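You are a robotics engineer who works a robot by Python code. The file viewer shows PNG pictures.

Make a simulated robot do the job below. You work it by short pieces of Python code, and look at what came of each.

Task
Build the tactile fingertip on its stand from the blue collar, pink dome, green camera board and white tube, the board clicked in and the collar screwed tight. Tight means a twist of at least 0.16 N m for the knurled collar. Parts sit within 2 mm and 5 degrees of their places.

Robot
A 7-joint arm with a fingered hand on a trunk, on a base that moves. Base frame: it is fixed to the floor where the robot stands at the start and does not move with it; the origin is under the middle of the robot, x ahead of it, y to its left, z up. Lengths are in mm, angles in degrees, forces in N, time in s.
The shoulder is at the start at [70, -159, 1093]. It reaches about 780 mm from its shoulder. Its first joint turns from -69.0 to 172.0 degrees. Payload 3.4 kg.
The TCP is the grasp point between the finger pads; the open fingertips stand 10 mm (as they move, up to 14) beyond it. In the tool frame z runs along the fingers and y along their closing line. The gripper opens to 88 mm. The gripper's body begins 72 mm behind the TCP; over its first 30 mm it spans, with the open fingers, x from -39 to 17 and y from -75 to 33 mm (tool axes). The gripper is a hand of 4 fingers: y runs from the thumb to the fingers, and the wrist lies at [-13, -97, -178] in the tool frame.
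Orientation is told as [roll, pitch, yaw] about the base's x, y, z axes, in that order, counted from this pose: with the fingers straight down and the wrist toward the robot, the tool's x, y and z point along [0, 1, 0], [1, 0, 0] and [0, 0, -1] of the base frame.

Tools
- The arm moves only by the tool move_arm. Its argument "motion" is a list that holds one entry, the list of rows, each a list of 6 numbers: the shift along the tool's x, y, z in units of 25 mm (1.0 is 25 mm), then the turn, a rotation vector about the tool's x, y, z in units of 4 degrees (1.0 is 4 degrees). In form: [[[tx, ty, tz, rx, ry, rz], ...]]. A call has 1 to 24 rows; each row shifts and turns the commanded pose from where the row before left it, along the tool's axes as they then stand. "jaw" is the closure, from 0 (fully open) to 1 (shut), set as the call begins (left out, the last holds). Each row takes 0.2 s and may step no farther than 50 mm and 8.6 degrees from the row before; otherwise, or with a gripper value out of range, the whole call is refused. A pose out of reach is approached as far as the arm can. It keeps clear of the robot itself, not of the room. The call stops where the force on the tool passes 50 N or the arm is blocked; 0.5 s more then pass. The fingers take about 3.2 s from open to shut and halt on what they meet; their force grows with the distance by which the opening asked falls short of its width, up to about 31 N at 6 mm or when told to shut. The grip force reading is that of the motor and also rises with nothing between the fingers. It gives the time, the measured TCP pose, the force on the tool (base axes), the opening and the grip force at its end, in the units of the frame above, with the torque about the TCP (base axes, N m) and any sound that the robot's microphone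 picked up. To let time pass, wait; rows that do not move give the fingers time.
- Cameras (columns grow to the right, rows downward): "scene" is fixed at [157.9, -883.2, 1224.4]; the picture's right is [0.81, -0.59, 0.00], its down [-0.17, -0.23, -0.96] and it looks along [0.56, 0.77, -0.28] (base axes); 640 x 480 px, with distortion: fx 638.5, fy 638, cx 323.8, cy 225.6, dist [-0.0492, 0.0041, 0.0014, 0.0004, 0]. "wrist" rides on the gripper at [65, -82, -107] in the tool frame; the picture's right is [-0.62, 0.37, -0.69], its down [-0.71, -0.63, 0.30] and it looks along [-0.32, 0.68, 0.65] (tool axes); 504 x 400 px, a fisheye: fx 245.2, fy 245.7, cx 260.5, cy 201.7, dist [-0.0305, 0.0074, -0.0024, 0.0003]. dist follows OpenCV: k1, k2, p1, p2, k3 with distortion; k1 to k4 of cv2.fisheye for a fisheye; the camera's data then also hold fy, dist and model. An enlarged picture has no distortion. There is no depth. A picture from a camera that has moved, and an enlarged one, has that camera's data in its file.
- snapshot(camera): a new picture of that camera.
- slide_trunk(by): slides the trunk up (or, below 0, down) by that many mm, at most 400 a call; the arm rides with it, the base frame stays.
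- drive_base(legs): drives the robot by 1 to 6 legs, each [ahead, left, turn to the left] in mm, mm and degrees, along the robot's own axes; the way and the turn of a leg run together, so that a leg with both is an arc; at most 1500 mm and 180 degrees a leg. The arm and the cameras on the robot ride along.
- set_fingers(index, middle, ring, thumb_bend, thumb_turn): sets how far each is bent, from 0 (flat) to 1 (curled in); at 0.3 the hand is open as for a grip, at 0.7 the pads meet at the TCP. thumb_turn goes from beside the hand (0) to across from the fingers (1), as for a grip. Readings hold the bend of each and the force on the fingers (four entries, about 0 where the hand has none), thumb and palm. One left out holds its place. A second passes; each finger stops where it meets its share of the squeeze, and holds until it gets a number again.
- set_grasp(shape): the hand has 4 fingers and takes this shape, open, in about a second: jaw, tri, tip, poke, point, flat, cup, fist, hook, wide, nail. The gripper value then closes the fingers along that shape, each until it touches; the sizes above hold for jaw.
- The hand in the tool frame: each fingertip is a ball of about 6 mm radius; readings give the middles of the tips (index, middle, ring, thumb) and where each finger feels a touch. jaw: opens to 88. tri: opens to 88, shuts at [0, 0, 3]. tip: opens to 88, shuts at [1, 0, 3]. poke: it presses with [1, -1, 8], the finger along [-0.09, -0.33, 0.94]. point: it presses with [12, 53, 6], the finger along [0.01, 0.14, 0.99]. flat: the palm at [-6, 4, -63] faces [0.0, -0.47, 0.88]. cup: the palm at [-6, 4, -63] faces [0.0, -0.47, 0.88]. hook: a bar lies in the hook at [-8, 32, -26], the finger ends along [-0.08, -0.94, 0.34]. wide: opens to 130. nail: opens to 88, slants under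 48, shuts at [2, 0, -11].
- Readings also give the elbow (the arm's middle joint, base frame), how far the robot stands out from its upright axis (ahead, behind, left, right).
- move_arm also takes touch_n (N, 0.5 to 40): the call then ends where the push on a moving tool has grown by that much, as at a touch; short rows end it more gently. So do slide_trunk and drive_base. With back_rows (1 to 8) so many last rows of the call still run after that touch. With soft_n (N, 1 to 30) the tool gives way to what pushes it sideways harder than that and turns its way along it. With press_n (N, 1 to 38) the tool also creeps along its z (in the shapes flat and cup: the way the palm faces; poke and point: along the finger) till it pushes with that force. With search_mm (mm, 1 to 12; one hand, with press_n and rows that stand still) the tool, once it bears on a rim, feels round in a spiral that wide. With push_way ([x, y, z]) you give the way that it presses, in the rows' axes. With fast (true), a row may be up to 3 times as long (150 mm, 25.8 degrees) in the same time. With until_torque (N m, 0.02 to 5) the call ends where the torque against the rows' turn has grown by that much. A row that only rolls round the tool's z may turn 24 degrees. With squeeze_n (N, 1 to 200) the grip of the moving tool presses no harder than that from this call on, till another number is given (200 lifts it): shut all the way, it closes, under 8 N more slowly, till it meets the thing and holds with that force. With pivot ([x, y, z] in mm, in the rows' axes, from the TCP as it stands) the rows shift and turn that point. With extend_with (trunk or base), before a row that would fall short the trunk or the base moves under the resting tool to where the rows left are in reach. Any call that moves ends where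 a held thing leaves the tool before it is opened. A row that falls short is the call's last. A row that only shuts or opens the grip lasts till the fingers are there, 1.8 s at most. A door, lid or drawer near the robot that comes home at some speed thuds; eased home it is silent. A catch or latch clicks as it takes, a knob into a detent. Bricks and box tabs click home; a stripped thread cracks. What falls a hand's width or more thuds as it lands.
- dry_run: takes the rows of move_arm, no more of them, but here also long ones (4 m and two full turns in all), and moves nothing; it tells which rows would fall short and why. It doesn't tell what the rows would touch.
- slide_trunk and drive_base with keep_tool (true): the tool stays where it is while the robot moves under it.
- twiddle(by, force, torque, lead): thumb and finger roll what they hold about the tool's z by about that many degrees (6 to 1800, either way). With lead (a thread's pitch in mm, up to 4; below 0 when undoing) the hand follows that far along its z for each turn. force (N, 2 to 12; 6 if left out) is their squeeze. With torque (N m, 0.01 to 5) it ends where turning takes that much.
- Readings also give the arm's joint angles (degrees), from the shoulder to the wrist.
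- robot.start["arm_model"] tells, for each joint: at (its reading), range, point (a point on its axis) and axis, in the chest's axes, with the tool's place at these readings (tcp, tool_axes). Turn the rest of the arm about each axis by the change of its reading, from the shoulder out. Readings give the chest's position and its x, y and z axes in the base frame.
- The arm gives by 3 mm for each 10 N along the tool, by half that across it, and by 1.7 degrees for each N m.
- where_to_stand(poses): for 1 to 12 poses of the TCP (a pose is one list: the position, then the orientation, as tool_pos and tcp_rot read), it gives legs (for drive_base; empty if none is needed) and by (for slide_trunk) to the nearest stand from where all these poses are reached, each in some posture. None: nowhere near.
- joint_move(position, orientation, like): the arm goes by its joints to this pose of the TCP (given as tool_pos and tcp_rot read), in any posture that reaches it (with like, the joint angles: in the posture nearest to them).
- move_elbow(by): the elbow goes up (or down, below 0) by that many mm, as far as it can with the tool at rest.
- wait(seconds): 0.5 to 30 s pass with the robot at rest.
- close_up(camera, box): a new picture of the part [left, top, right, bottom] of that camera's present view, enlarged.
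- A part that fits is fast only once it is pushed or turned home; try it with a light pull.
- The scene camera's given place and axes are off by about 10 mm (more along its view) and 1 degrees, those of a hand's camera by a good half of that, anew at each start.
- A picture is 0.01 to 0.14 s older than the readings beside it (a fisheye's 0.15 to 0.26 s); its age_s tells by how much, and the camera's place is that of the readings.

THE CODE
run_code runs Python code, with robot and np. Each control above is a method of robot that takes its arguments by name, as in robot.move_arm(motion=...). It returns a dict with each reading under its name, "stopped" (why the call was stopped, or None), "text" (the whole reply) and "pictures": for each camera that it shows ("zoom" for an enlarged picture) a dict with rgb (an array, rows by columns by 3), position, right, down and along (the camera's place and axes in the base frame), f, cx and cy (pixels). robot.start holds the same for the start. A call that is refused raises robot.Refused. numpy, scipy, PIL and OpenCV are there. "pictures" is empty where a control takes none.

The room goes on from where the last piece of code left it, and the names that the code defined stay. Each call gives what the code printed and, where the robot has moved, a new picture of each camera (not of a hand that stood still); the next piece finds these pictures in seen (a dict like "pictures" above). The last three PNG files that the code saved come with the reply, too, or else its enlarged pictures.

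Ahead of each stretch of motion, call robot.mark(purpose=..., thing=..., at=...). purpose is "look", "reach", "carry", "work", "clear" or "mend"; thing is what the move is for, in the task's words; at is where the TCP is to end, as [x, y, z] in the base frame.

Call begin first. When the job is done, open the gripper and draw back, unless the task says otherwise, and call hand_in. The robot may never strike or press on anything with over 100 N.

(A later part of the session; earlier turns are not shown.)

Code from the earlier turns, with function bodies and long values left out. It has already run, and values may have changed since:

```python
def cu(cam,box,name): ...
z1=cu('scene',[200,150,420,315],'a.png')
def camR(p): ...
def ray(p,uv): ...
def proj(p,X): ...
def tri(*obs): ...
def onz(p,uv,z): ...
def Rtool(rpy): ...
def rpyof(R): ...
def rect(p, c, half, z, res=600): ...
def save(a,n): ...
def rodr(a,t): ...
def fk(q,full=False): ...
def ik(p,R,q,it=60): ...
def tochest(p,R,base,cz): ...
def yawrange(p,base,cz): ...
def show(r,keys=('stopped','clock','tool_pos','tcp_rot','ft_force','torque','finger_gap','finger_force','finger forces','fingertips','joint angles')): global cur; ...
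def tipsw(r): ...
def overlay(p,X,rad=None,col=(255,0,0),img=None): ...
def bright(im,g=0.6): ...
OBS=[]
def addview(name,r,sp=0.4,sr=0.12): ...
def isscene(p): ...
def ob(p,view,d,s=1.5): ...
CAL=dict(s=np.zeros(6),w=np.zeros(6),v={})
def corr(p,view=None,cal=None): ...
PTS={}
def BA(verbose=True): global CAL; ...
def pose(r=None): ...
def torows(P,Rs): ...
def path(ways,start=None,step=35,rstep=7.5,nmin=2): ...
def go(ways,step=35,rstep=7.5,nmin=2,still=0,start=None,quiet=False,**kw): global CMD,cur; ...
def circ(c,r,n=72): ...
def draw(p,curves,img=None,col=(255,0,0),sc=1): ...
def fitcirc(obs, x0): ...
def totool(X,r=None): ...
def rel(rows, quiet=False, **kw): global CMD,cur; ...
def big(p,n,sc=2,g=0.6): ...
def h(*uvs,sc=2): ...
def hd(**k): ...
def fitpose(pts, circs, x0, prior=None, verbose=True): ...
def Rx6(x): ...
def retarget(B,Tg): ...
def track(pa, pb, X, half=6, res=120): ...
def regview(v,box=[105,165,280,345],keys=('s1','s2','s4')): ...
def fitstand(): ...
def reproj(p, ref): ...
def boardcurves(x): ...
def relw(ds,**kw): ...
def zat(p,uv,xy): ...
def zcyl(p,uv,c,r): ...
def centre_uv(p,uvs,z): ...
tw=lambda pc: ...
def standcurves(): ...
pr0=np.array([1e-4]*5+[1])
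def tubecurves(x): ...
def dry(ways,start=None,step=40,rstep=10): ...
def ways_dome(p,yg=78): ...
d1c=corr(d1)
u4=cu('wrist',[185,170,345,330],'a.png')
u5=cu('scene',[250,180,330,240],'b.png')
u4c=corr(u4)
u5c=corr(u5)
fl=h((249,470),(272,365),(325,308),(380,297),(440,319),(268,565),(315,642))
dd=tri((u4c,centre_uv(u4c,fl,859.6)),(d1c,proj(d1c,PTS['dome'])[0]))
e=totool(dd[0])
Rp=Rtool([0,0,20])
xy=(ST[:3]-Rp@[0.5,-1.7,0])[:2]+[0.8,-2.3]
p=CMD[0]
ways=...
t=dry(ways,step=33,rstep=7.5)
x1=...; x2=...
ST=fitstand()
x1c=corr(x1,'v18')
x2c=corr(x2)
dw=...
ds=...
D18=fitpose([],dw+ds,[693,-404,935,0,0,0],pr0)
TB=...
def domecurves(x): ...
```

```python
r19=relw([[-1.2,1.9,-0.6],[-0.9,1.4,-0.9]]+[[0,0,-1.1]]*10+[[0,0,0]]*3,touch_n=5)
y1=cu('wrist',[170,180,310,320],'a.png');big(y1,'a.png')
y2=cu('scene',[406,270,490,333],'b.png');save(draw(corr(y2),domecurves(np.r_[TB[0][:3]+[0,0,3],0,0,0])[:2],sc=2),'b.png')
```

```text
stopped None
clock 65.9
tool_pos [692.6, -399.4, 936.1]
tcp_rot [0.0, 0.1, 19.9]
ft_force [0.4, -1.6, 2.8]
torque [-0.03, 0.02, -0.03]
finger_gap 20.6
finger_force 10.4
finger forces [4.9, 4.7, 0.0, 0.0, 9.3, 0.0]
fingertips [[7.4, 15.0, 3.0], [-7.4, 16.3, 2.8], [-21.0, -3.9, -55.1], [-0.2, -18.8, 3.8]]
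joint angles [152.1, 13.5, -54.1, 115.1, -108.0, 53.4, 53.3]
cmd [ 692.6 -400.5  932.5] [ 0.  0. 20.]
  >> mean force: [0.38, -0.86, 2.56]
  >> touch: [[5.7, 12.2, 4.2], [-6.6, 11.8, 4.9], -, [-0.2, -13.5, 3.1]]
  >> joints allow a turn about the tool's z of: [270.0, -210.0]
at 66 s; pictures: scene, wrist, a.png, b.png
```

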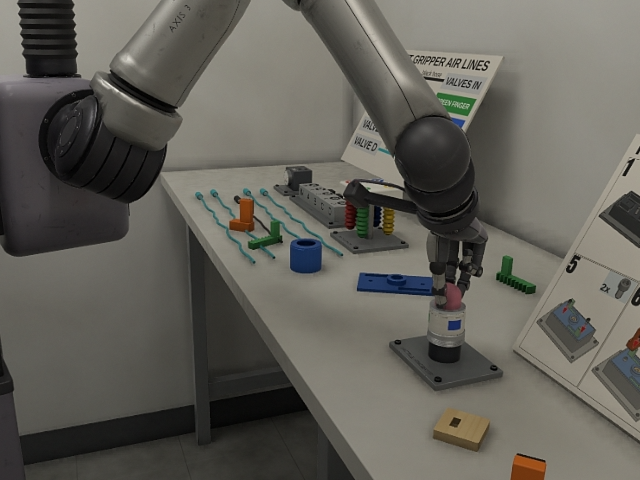

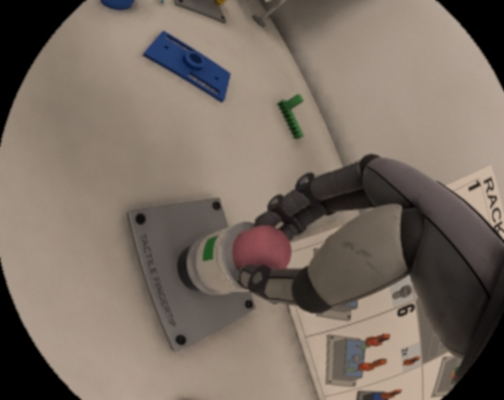

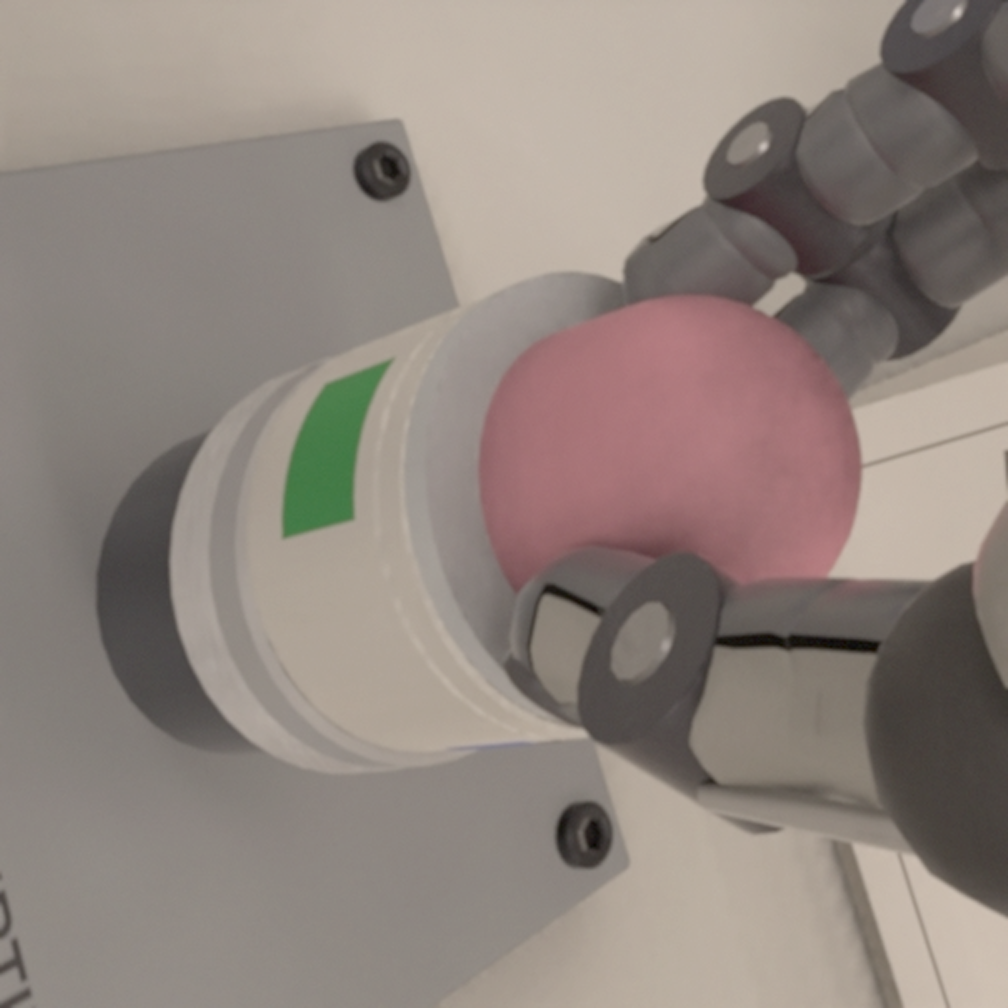

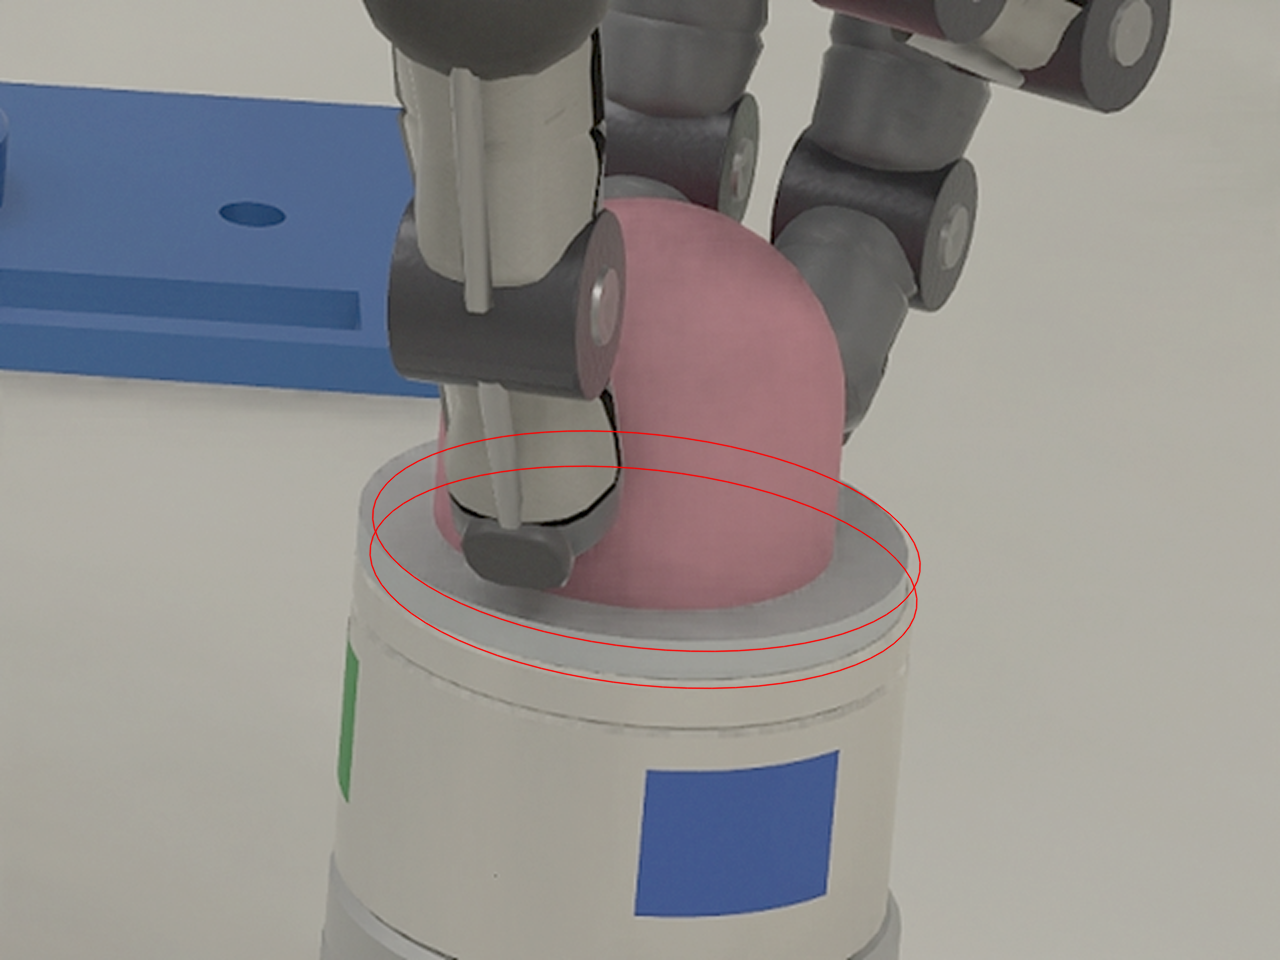

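```python
robot.mark(purpose='work',thing='pink dome',at=(CMD[0]+[-0.2,-1.3,-0.7]).round(1).tolist())
r19=relw([[-0.1,-0.7,-0.3],[-0.1,-0.6,-0.4]]+[[0,0,0]]*3,touch_n=6)
y1=cu('wrist',[170,180,310,320],'a.png');big(y1,'a.png')
y2=cu('scene',[406,280,490,343],'b.png');save(draw(corr(y2),domecurves(np.r_[ST[:3]+[0,0,28.8],0,0,0])[:2]+tubecurves(np.r_[ST[:3]+[0,0,25.8],0,0,0])[2:],sc=2),'b.png');big(y2,'c.png')
```

```text
stopped None
clock 67.1
tool_pos [692.9, -399.7, 935.4]
tcp_rot [0.1, 0.0, 20.0]
ft_force [1.5, 1.3, 5.9]
torque [0.05, 0.01, -0.03]
finger_gap 20.4
finger_force 10.0
finger forces [6.3, 5.3, 0.1, 0.0, 10.2, 0.0]
fingertips [[8.2, 15.3, 3.2], [-7.4, 16.3, 2.8], [-21.0, -3.9, -55.1], [0.4, -18.5, 2.2]]
joint angles [151.9, 13.9, -54.2, 114.7, -108.1, 53.5, 53.1]
cmd [ 692.4 -401.8  931.8] [ 0.  0. 20.]
  >> mean force: [0.35, 1.34, 5.74]
  >> touch: [[6.0, 12.6, 3.0], [-5.9, 11.7, 2.8], -, [-0.2, -14.3, 3.1]]
  >> joints allow a turn about the tool's z of: [270.0, -210.0]
at 67 s; pictures: scene, wrist, a.png, b.png, c.png
```

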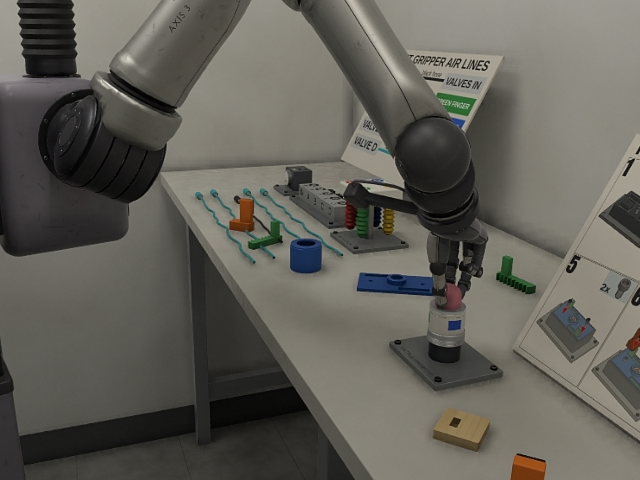

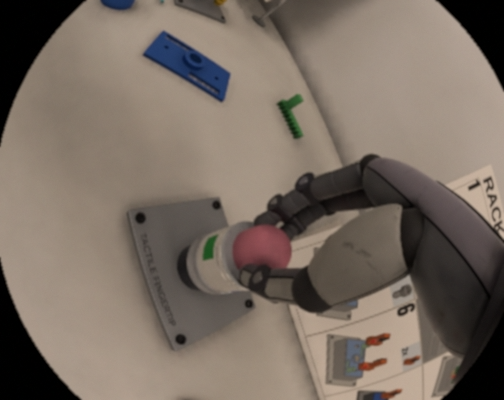

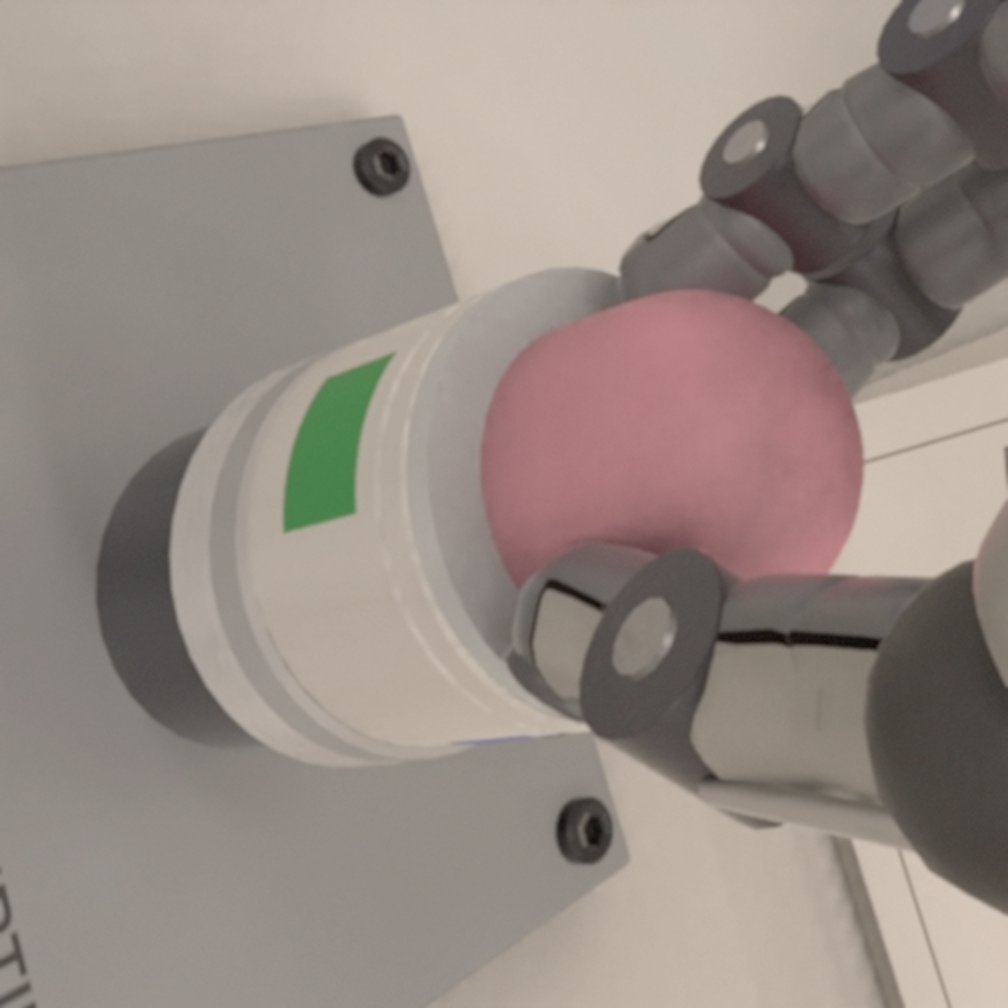

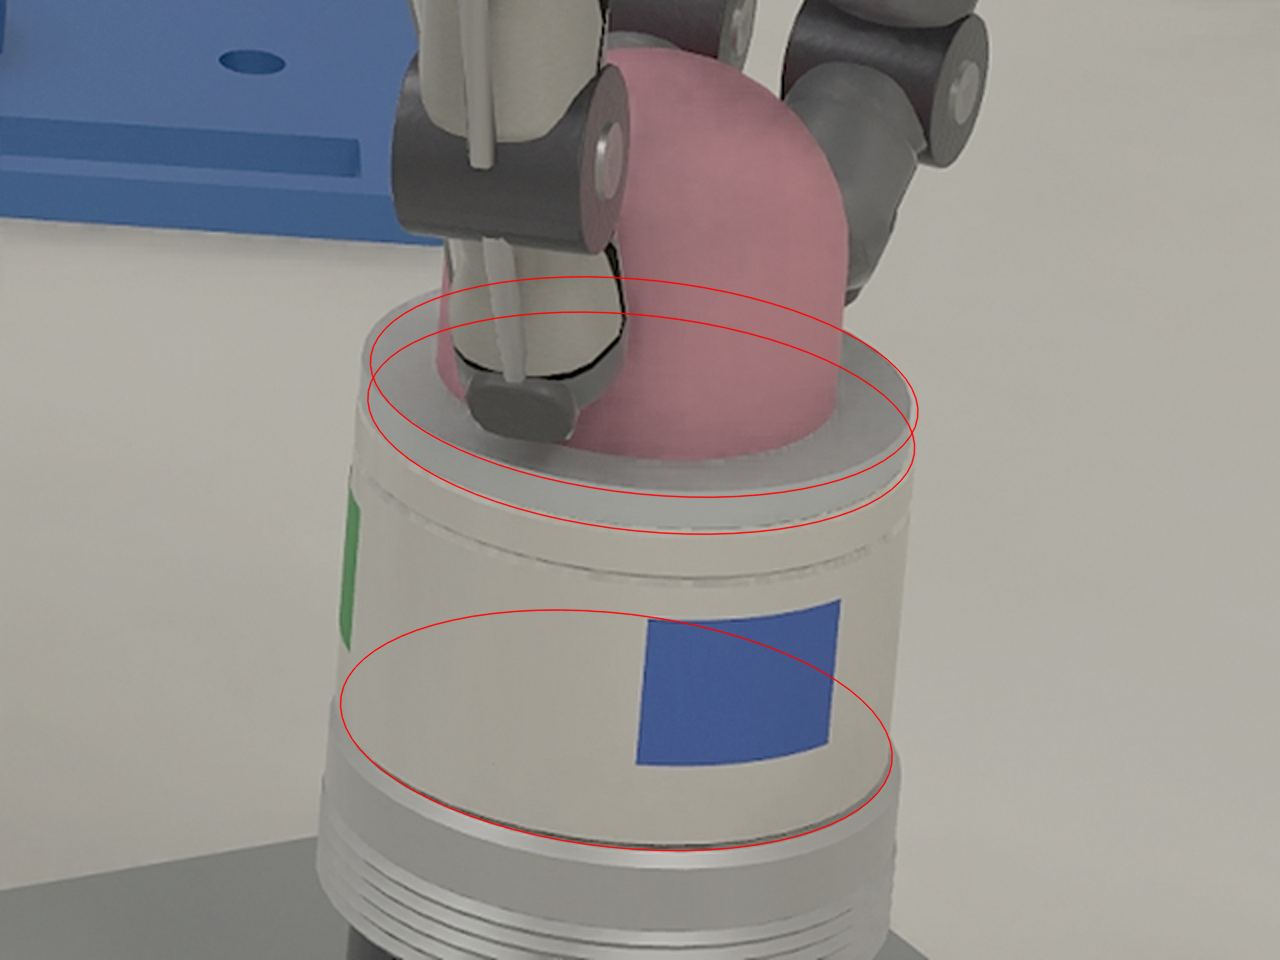

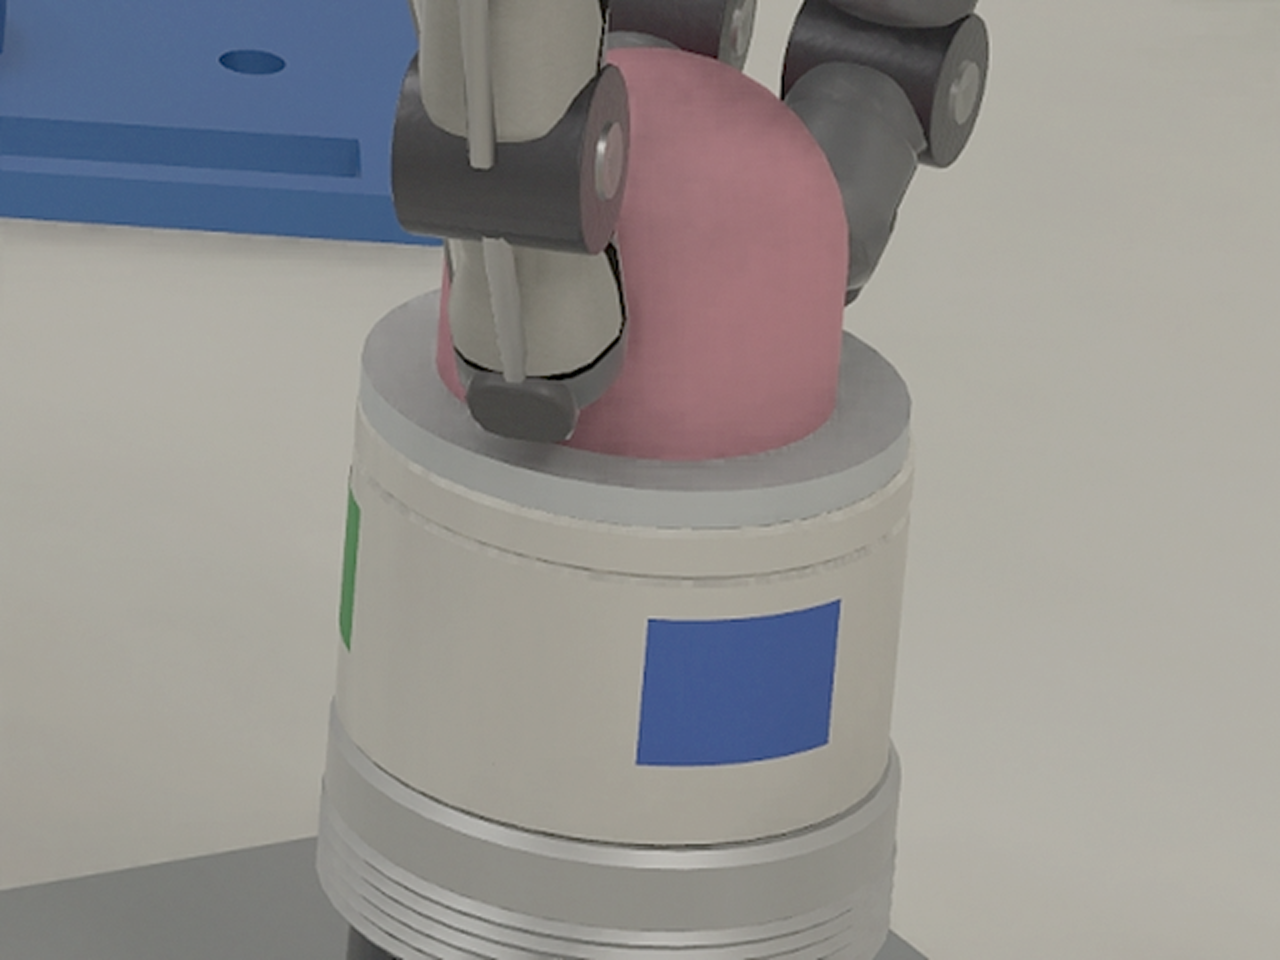

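```python
def ways_col(p,yg): return [(p+[0,0,32],CMD[1]),([700,-330,975],[0,0,28]),([728,-90,950],[0,0,yg-4]),([733,-46,922],[0,0,yg])]
for yg in (50,65,80): print(yg,dry(ways_col(CMD[0],yg)+[([733,-46,884],[0,0,yg])],step=32,rstep=7.5))
t=dry(ways_col(CMD[0],65)+[([733,-46,884],[0,0,65])],step=32,rstep=7.5)
if t[1].startswith('every'):
    robot.mark(purpose='clear',thing='pink dome',at=(CMD[0]+[0,0,33]).round(1).tolist())
    r=relw([[0,0.4,0.8],[0,0,0.6],[0,0,0],[0,0,0]],jaw=0.42)
    assert r['finger_gap']>42
    robot.mark(purpose='reach',thing='blue collar',at=[733,-46,884])
    r20=go(ways_col(CMD[0],65),start=CMD,step=32,rstep=7.5,still=3,jaw=0.15)
    addview('v20',r20,1.0,0.15)
    c1=cu('wrist',[160,170,320,330],'a.png');big(c1,'a.png')
    c2=cu('scene',[256,202,356,277],'b.png');big(c2,'b.png')
    c3=cu('scene',[406,280,490,343],'c.png');save(draw(corr(c3),domecurves(np.r_[ST[:3]+[0,0,28.8],0,0,0])[:2]+tubecurves(np.r_[ST[:3]+[0,0,25.8],0,0,0])[2:],sc=2),'c.png')
```

```text
50 (15, 'every row is in reach')
65 (15, 'every row is in reach')
80 (15, 'every row is in reach')
stopped None
clock 70.0
tool_pos [692.4, -401.0, 934.1]
tcp_rot [0.0, 0.2, 20.0]
ft_force [0.8, 1.0, 0.2]
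torque [0.02, -0.01, 0.02]
finger_gap 52.7
finger_force 0.0
finger forces [0.1, 0.0, 0.0, 0.0, 0.0, 0.0]
fingertips [[6.5, 31.4, 3.9], [-8.1, 31.5, 3.1], [-20.6, -5.7, -46.9], [0.1, -32.0, 2.7]]
joint angles [151.9, 13.7, -54.2, 115.0, -108.0, 53.5, 53.0]
cmd [ 692.4 -401.4  933.2] [ 0.  0. 20.]
  >> mean force: [0.13, 0.34, -0.08]
  >> joints allow a turn about the tool's z of: [270.0, -210.0]
17 rows
stopped None
clock 73.6
tool_pos [731.4, -42.6, 924.5]
tcp_rot [-0.1, 0.0, 65.1]
ft_force [0.3, 0.4, 0.0]
torque [-0.01, -0.01, 0.0]
finger_gap 76.6
finger_force 0.1
finger forces [0.0, 0.1, 0.1, 0.0, 0.0, 0.2]
fingertips [[7.0, 43.3, 3.7], [-8.6, 43.2, 2.6], [-20.6, -5.7, -46.9], [-0.2, -44.0, 3.4]]
joint angles [157.3, -9.7, 0.5, 126.1, -99.9, 40.5, 51.7]
at 74 s; pictures: scene, wrist, a.png, b.png, c.png
```

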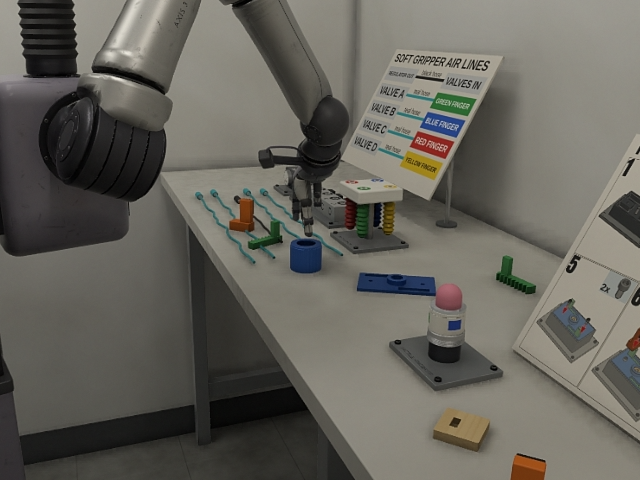

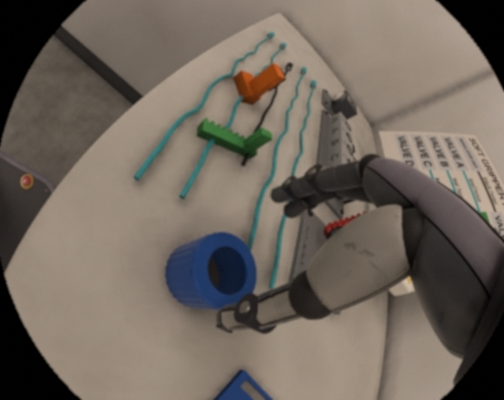

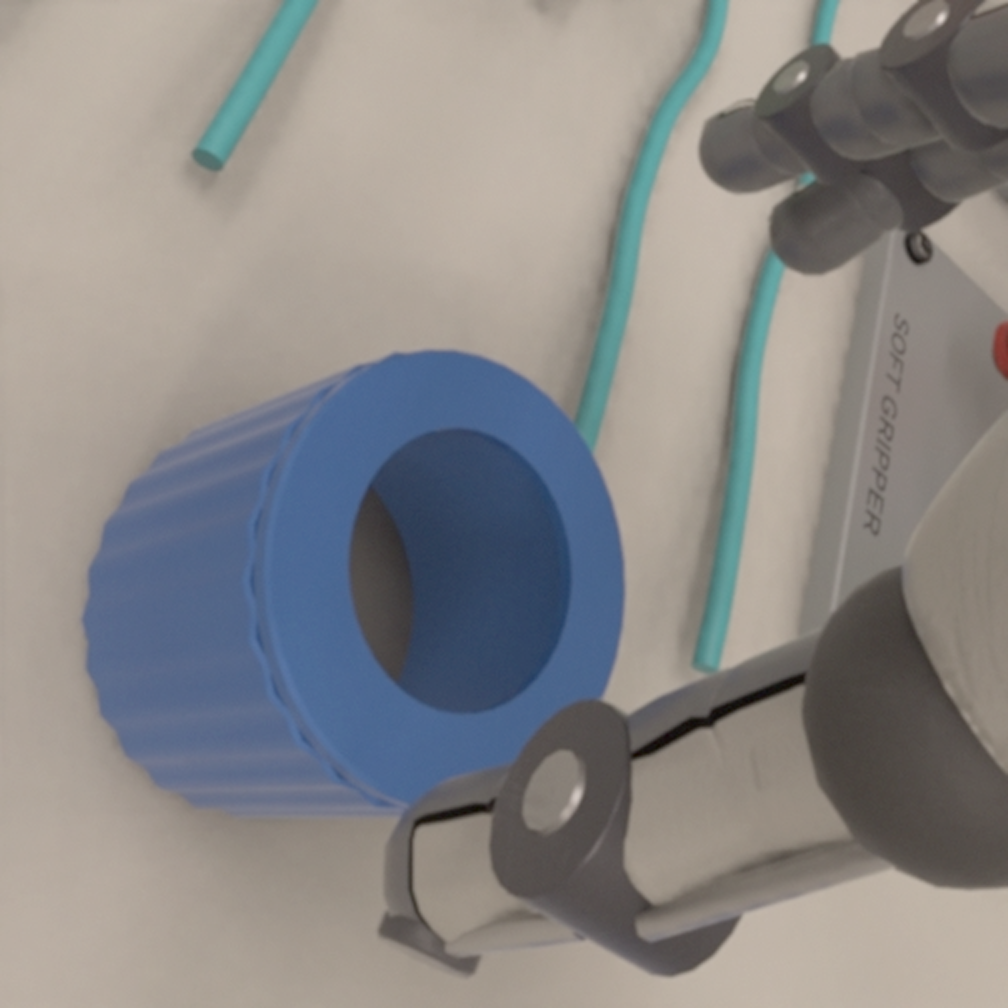

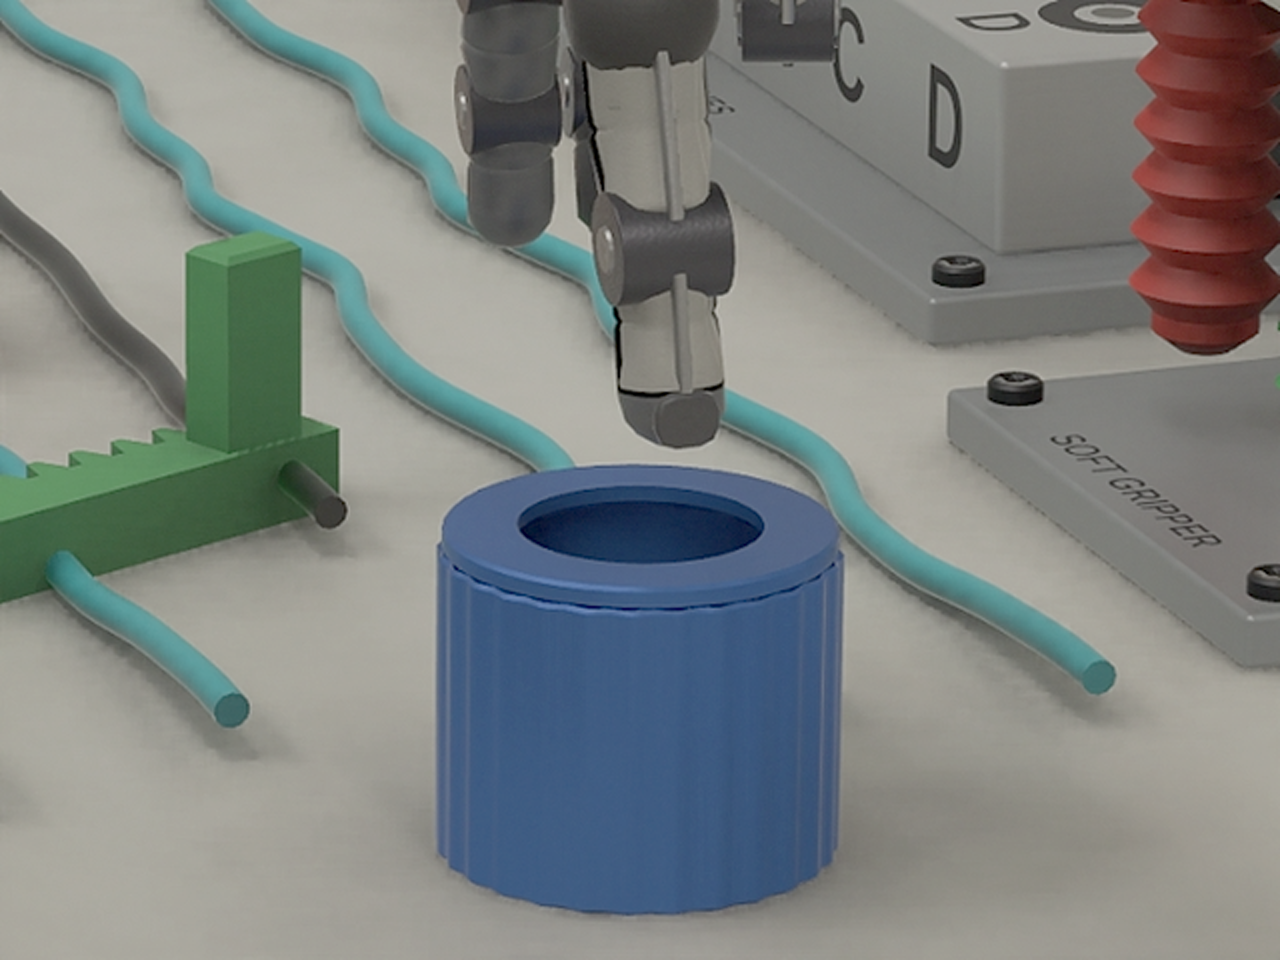

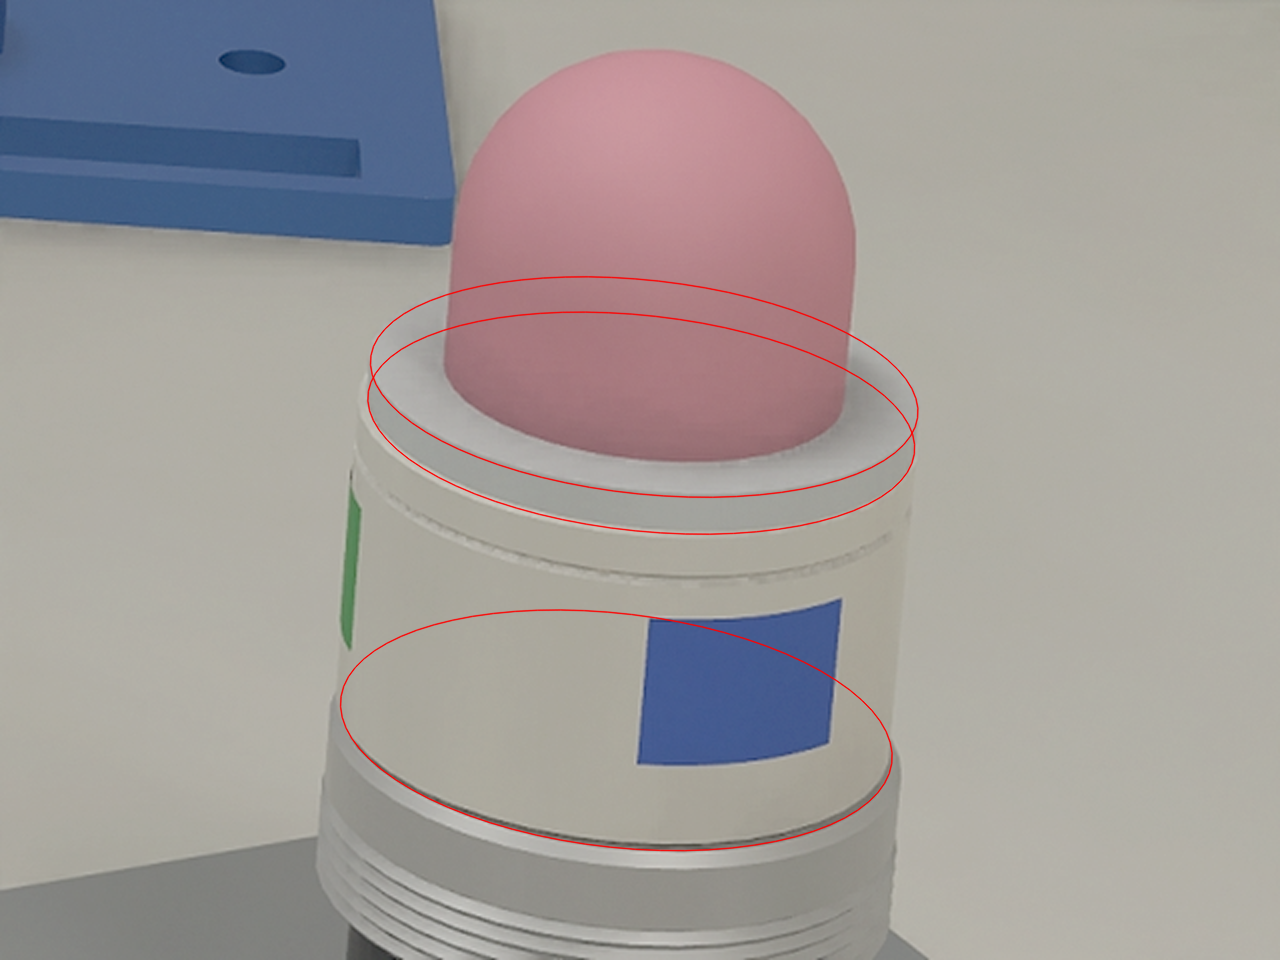

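```python
chw=h((349,560),(372,475),(420,434),(470,429),(550,485),(578,580),(555,665),(470,713),(400,683),(362,625))
chs=h((517,524),(560,495),(640,486),(720,495),(765,525),(720,555),(640,563),(560,554))
OBS[:]=[o for o in OBS if not(o[3]=='collar' and o[0] is z1)]
ob(c1,'v20',dict(collar=centre_uv(corr(c1),chw,891.5)),1.0);ob(c2,None,dict(collar=centre_uv(corr(c2),chs,891.5)),1.0)
ob(c1,'v20',hd(h3=(706,667),g1=(922,247),th20=(554,790),h2=(207,159)),1.2);ob(c2,None,hd(th20=(604,249)),1.2);ob(z1,None,dict(h2=(216,314)),1)
BA(False);ST=fitstand();print(CAL['s'],CAL['w'],CAL['v']['v20']);print({k:PTS[k].round(1) for k in('dome','collar','h2','h3')})
print(totool(PTS['collar']))
c1c=corr(c1,'v20');c2c=corr(c2);C=list(PTS['collar'])
print(fitcirc([(c1c,chw)],C+[16]),fitcirc([(c2c,chs)],C+[16]),fitcirc([(c1c,h((450,350),(540,390),(600,470),(624,580),(605,690),(268,560),(300,430),(300,715)))],C+[26]))
print(zcyl(c2c,h((640,913))[0],C,26.3),zcyl(c2c,h((640,608))[0],C,26))
```

```text
circle [733.23 -51.18 891.5   16.28] 0.39
circle [732.51 -47.07 891.5   15.81] 0.23
pose [ 692.19 -401.81  893.32    0.27    0.23  -13.84] rms 0.13 max 0.29
[ 6.259 -2.354 23.714 -0.206 -0.311 -1.18 ] [-7.551  2.209 10.681  0.305 -0.068  0.094] [-0.772  1.543 -0.548  0.035 -0.058 -0.03 ]
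{'dome': array([834.6, 163.7, 859.5]), 'collar': array([731.5, -49.9, 892.5]), 'h2': array([703.6,   5.3, 855.1]), 'h3': array([808.5, -46.2, 856.2])}
[-3.07 -6.62 32.04]
(array([731.57, -49.96, 892.47,  16.04]), np.float64(0.39)) (array([731.32, -50.11, 892.47,  15.75]), np.float64(0.22)) (array([730.52, -50.28, 892.47,  25.15]), np.float64(0.45))
[717.01 -71.9  849.51] [716.84 -71.42 890.  ]
at 74 s; pictures: none, as the robot has not moved
```

```python
r=go([([732.4,-51.6,884.0],[0,0,65])],start=CMD,step=10,jaw=0.22)
assert abs(r['ft_force'][2])<3
print(totool(PTS['collar']))
r21=rel([[0,0,0]]*4,jaw=1,squeeze_n=13)
e1=cu('wrist',[180,165,350,335],'a.png');big(e1,'a.png')
e2=cu('scene',[256,207,356,282],'b.png');big(e2,'b.png')
```

```text
5 rows
stopped None
clock 75.5
tool_pos [731.0, -51.1, 885.2]
tcp_rot [-0.1, 0.0, 65.0]
ft_force [0.0, 0.1, -1.1]
torque [0.04, -0.02, 0.02]
finger_gap 67.3
finger_force 0.1
finger forces [0.0, 0.0, 0.0, 0.1, 0.1, 0.0]
fingertips [[7.7, 39.7, 3.1], [-7.5, 39.9, 2.9], [-20.6, -5.7, -46.9], [-0.2, -40.8, 1.1]]
joint angles [149.8, -6.7, 0.3, 126.1, -93.0, 37.2, 40.4]
[ 0.08  1.26 -7.27]
stopped None
clock 77.6
tool_pos [730.7, -50.2, 885.1]
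tcp_rot [0.0, 0.0, 65.0]
ft_force [0.3, 0.4, 0.0]
torque [0.02, -0.01, -0.02]
finger_gap 43.6
finger_force 13.1
finger forces [6.5, 6.0, 0.0, 0.1, 12.3, 0.1]
fingertips [[6.7, 27.1, 3.1], [-7.0, 27.3, 3.1], [-21.9, -6.0, -51.6], [-0.1, -29.8, 2.3]]
joint angles [149.7, -6.6, 0.2, 126.1, -93.1, 37.2, 40.3]
cmd [732.4 -51.6 884. ] [ 0.  0. 65.]
  >> mean force: [0.04, 0.09, -0.04]
  >> touch: [[7.7, 23.8, 2.2], [-6.7, 22.9, 3.1], -, [0.1, -27.1, 2.0]]
  >> joints allow a turn about the tool's z of: [40.0, -110.0]
at 78 s; pictures: scene, wrist, a.png, b.png
```

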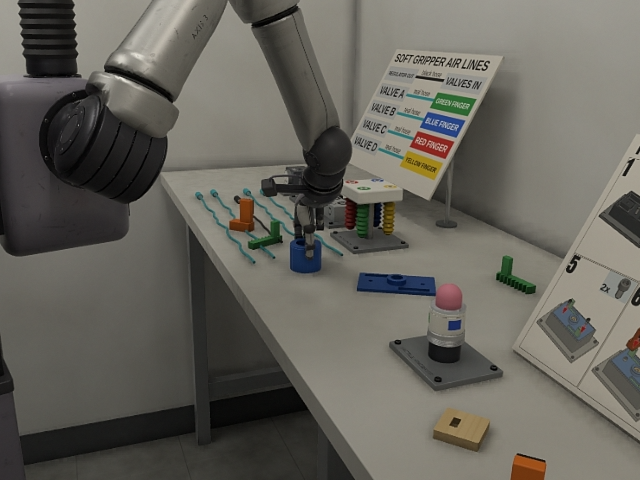

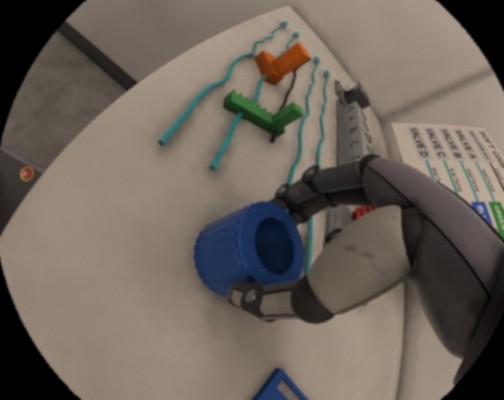

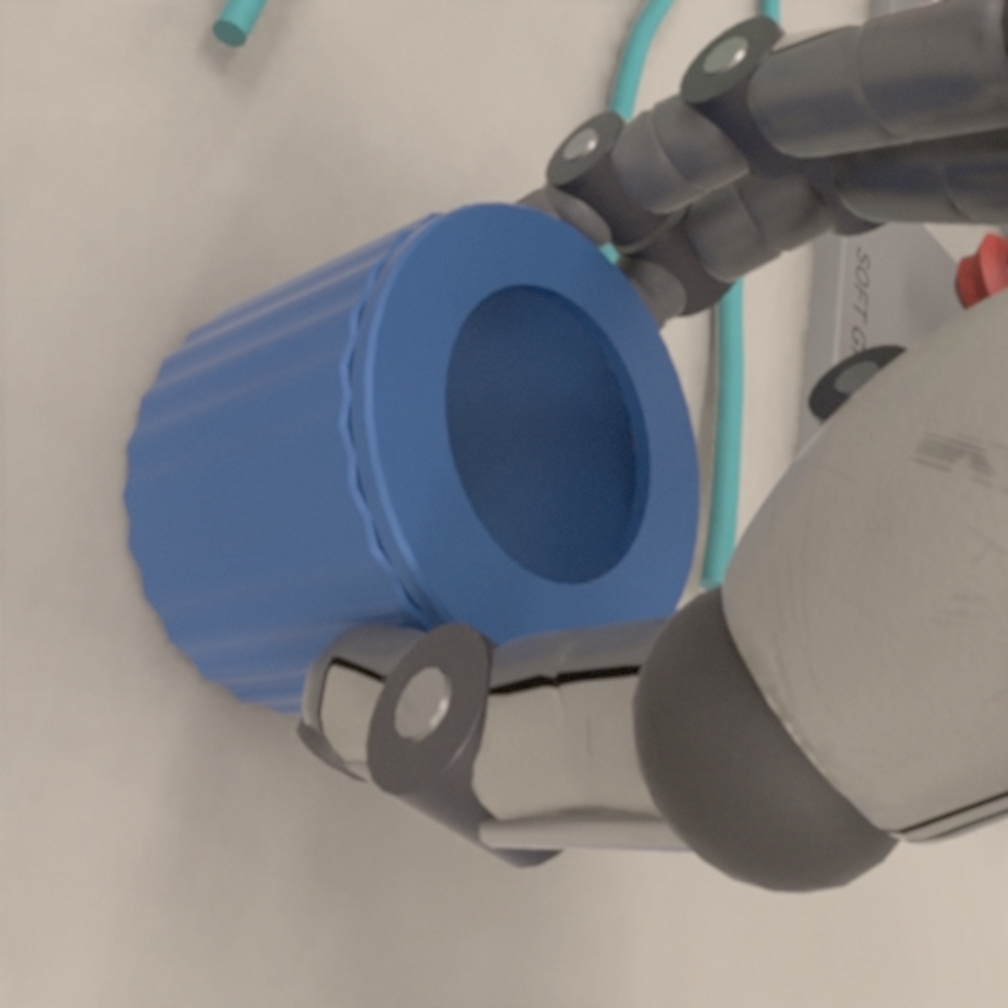

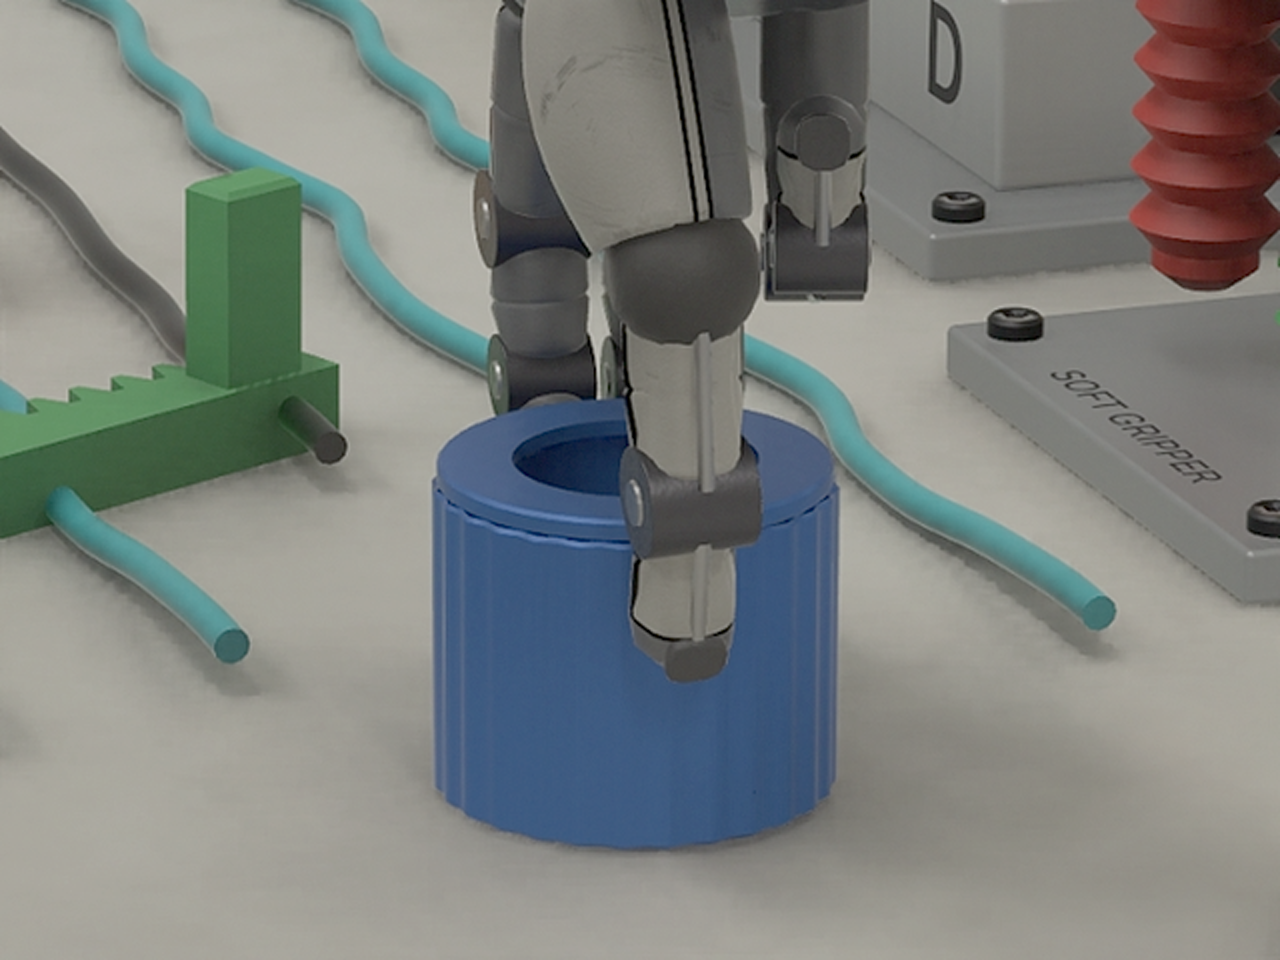

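```python
e1c=corr(e1);e2c=corr(e2)
cwf=lambda pc:[(pc,h((445,400),(465,320),(520,285),(590,322),(638,410),(650,480),(630,552),(575,583),(500,545),(458,470)),(0,0,0),15.9),(pc,h((495,203),(580,237),(650,315),(690,420),(699,500),(682,595)),(0,0,-0.3),25.4),(pc,h((122,495),(141,400),(143,597),(201,678)),(0,0,-42.7),26.3)]
C21=fitpose([],cwf(e1c)+[(e2c,h((513,460),(560,430),(620,422),(560,487),(610,495)),(0,0,0),15.9),(e2c,h((437,465),(500,416),(780,418),(833,462)),(0,0,-0.3),25.4),(e2c,h((640,847),(520,833),(760,832)),(0,0,-42.7),26.2)],list(PTS['collar'])+[0,0,0],pr0)
cl=totool(C21[:3]);print(cl)
Rp=Rtool([0,0,130]);xy=(ST[:3]-Rp@cl)[:2]+[0.5,-1.0];print(xy)
p=CMD[0]
ways=[(p+[0,-2,30],CMD[1]),([725,-130,975],[0,0,78]),([xy[0]+5,xy[1]+50,1008],[0,0,124]),([xy[0],xy[1],998],Rp),([xy[0],xy[1],980],Rp),([xy[0],xy[1],963],Rp)]
print(dry(ways,step=27,rstep=7.5))
P=[p,np.array([725,-130,975.]),np.array([xy[0],xy[1],998])]+[np.array([xy[0],xy[1],920])]*5
Rs=[CMD[1]]+[Rtool([0,0,y]) for y in (78,130,130,70,10,-50,-110)]
print(robot.dry_run(motion=[torows(P,Rs)])['text'])
```

```text
pose [730.06 -52.16 893.76  -1.66  -0.66   0.  ] rms 0.35 max 0.94
[-0.25 -2.05 -8.66]
[ 691.18  -401.405]
(18, 'every row is in reach')
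every row is in reach
fingertips at the last pose, as now bent (base frame): [[688.0, -428.0, 919.0], [675.0, -424.0, 919.0], [673.0, -388.0, 974.0], [701.0, -373.0, 920.0]]
at 78 s; pictures: scene, wrist
```

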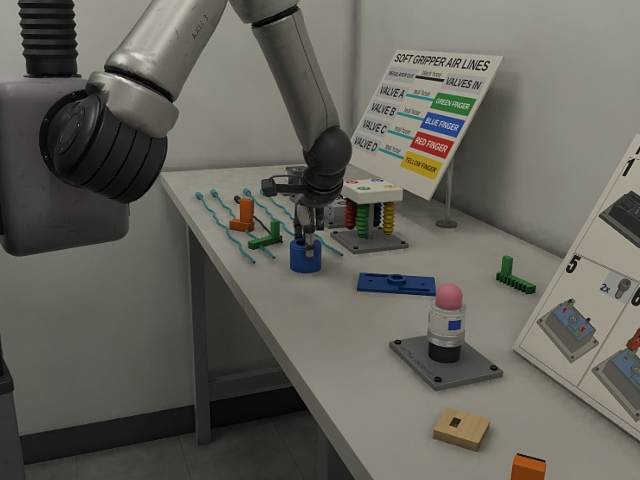

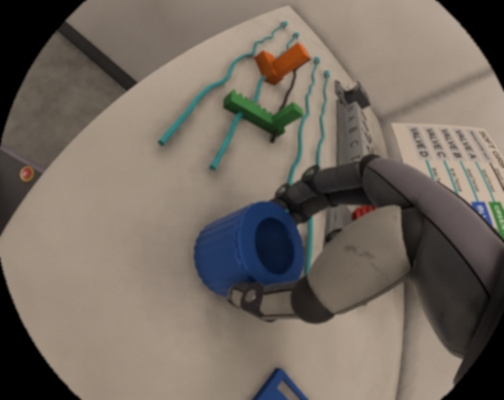

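```python
robot.mark(purpose='carry',thing='blue collar',at=[xy[0],xy[1],922])
ways=[(p+[0,-2,30],CMD[1]),([725,-130,975],[0,0,78]),([xy[0]+5,xy[1]+45,1010],[0,0,124]),([xy[0],xy[1],1000],Rp)]
rows=path(ways,CMD,30,7.5);print(len(rows))
rows+=[[0,0,d/25,0,0,0] for d in (9,11,11,6)]
rows+=[[0]*6]*(24-len(rows))
r22=robot.move_arm(motion=[rows]);show(r22);CMD=(np.array([xy[0],xy[1],963.]),Rp)
addview('v22',r22,1.0,0.15)
aa3=regview('v22',box=[100,165,290,355],keys=('s1','s2','s4'))
aa1=cu('wrist',[140,165,320,345],'a.png');big(aa1,'a.png')
aa2=cu('scene',[392,248,508,335],'b.png');big(aa2,'b.png')
```

```text
15
stopped None
clock 82.7
tool_pos [690.7, -399.9, 965.0]
tcp_rot [0.2, -0.1, 129.9]
ft_force [-0.6, 0.4, -0.8]
torque [-0.04, 0.0, -0.02]
finger_gap 43.5
finger_force 13.0
finger forces [6.6, 6.0, 0.0, 0.0, 12.3, 0.0]
fingertips [[6.7, 27.1, 3.1], [-7.0, 27.3, 3.1], [-21.1, -4.8, -55.1], [-0.1, -29.8, 2.3]]
joint angles [131.0, 12.8, -47.9, 77.2, -153.7, 99.4, -7.1]
s1 [375.796 155.258] [4.992 2.773 0.   ] 0.5
s2 [172.136 122.929] [ 0.958 -2.874  0.   ] 0.91
s4 [367.486 301.757] [ 1.361 -3.277  0.   ] 0.92
at 83 s; pictures: scene, wrist, c.png, a.png, b.png
```

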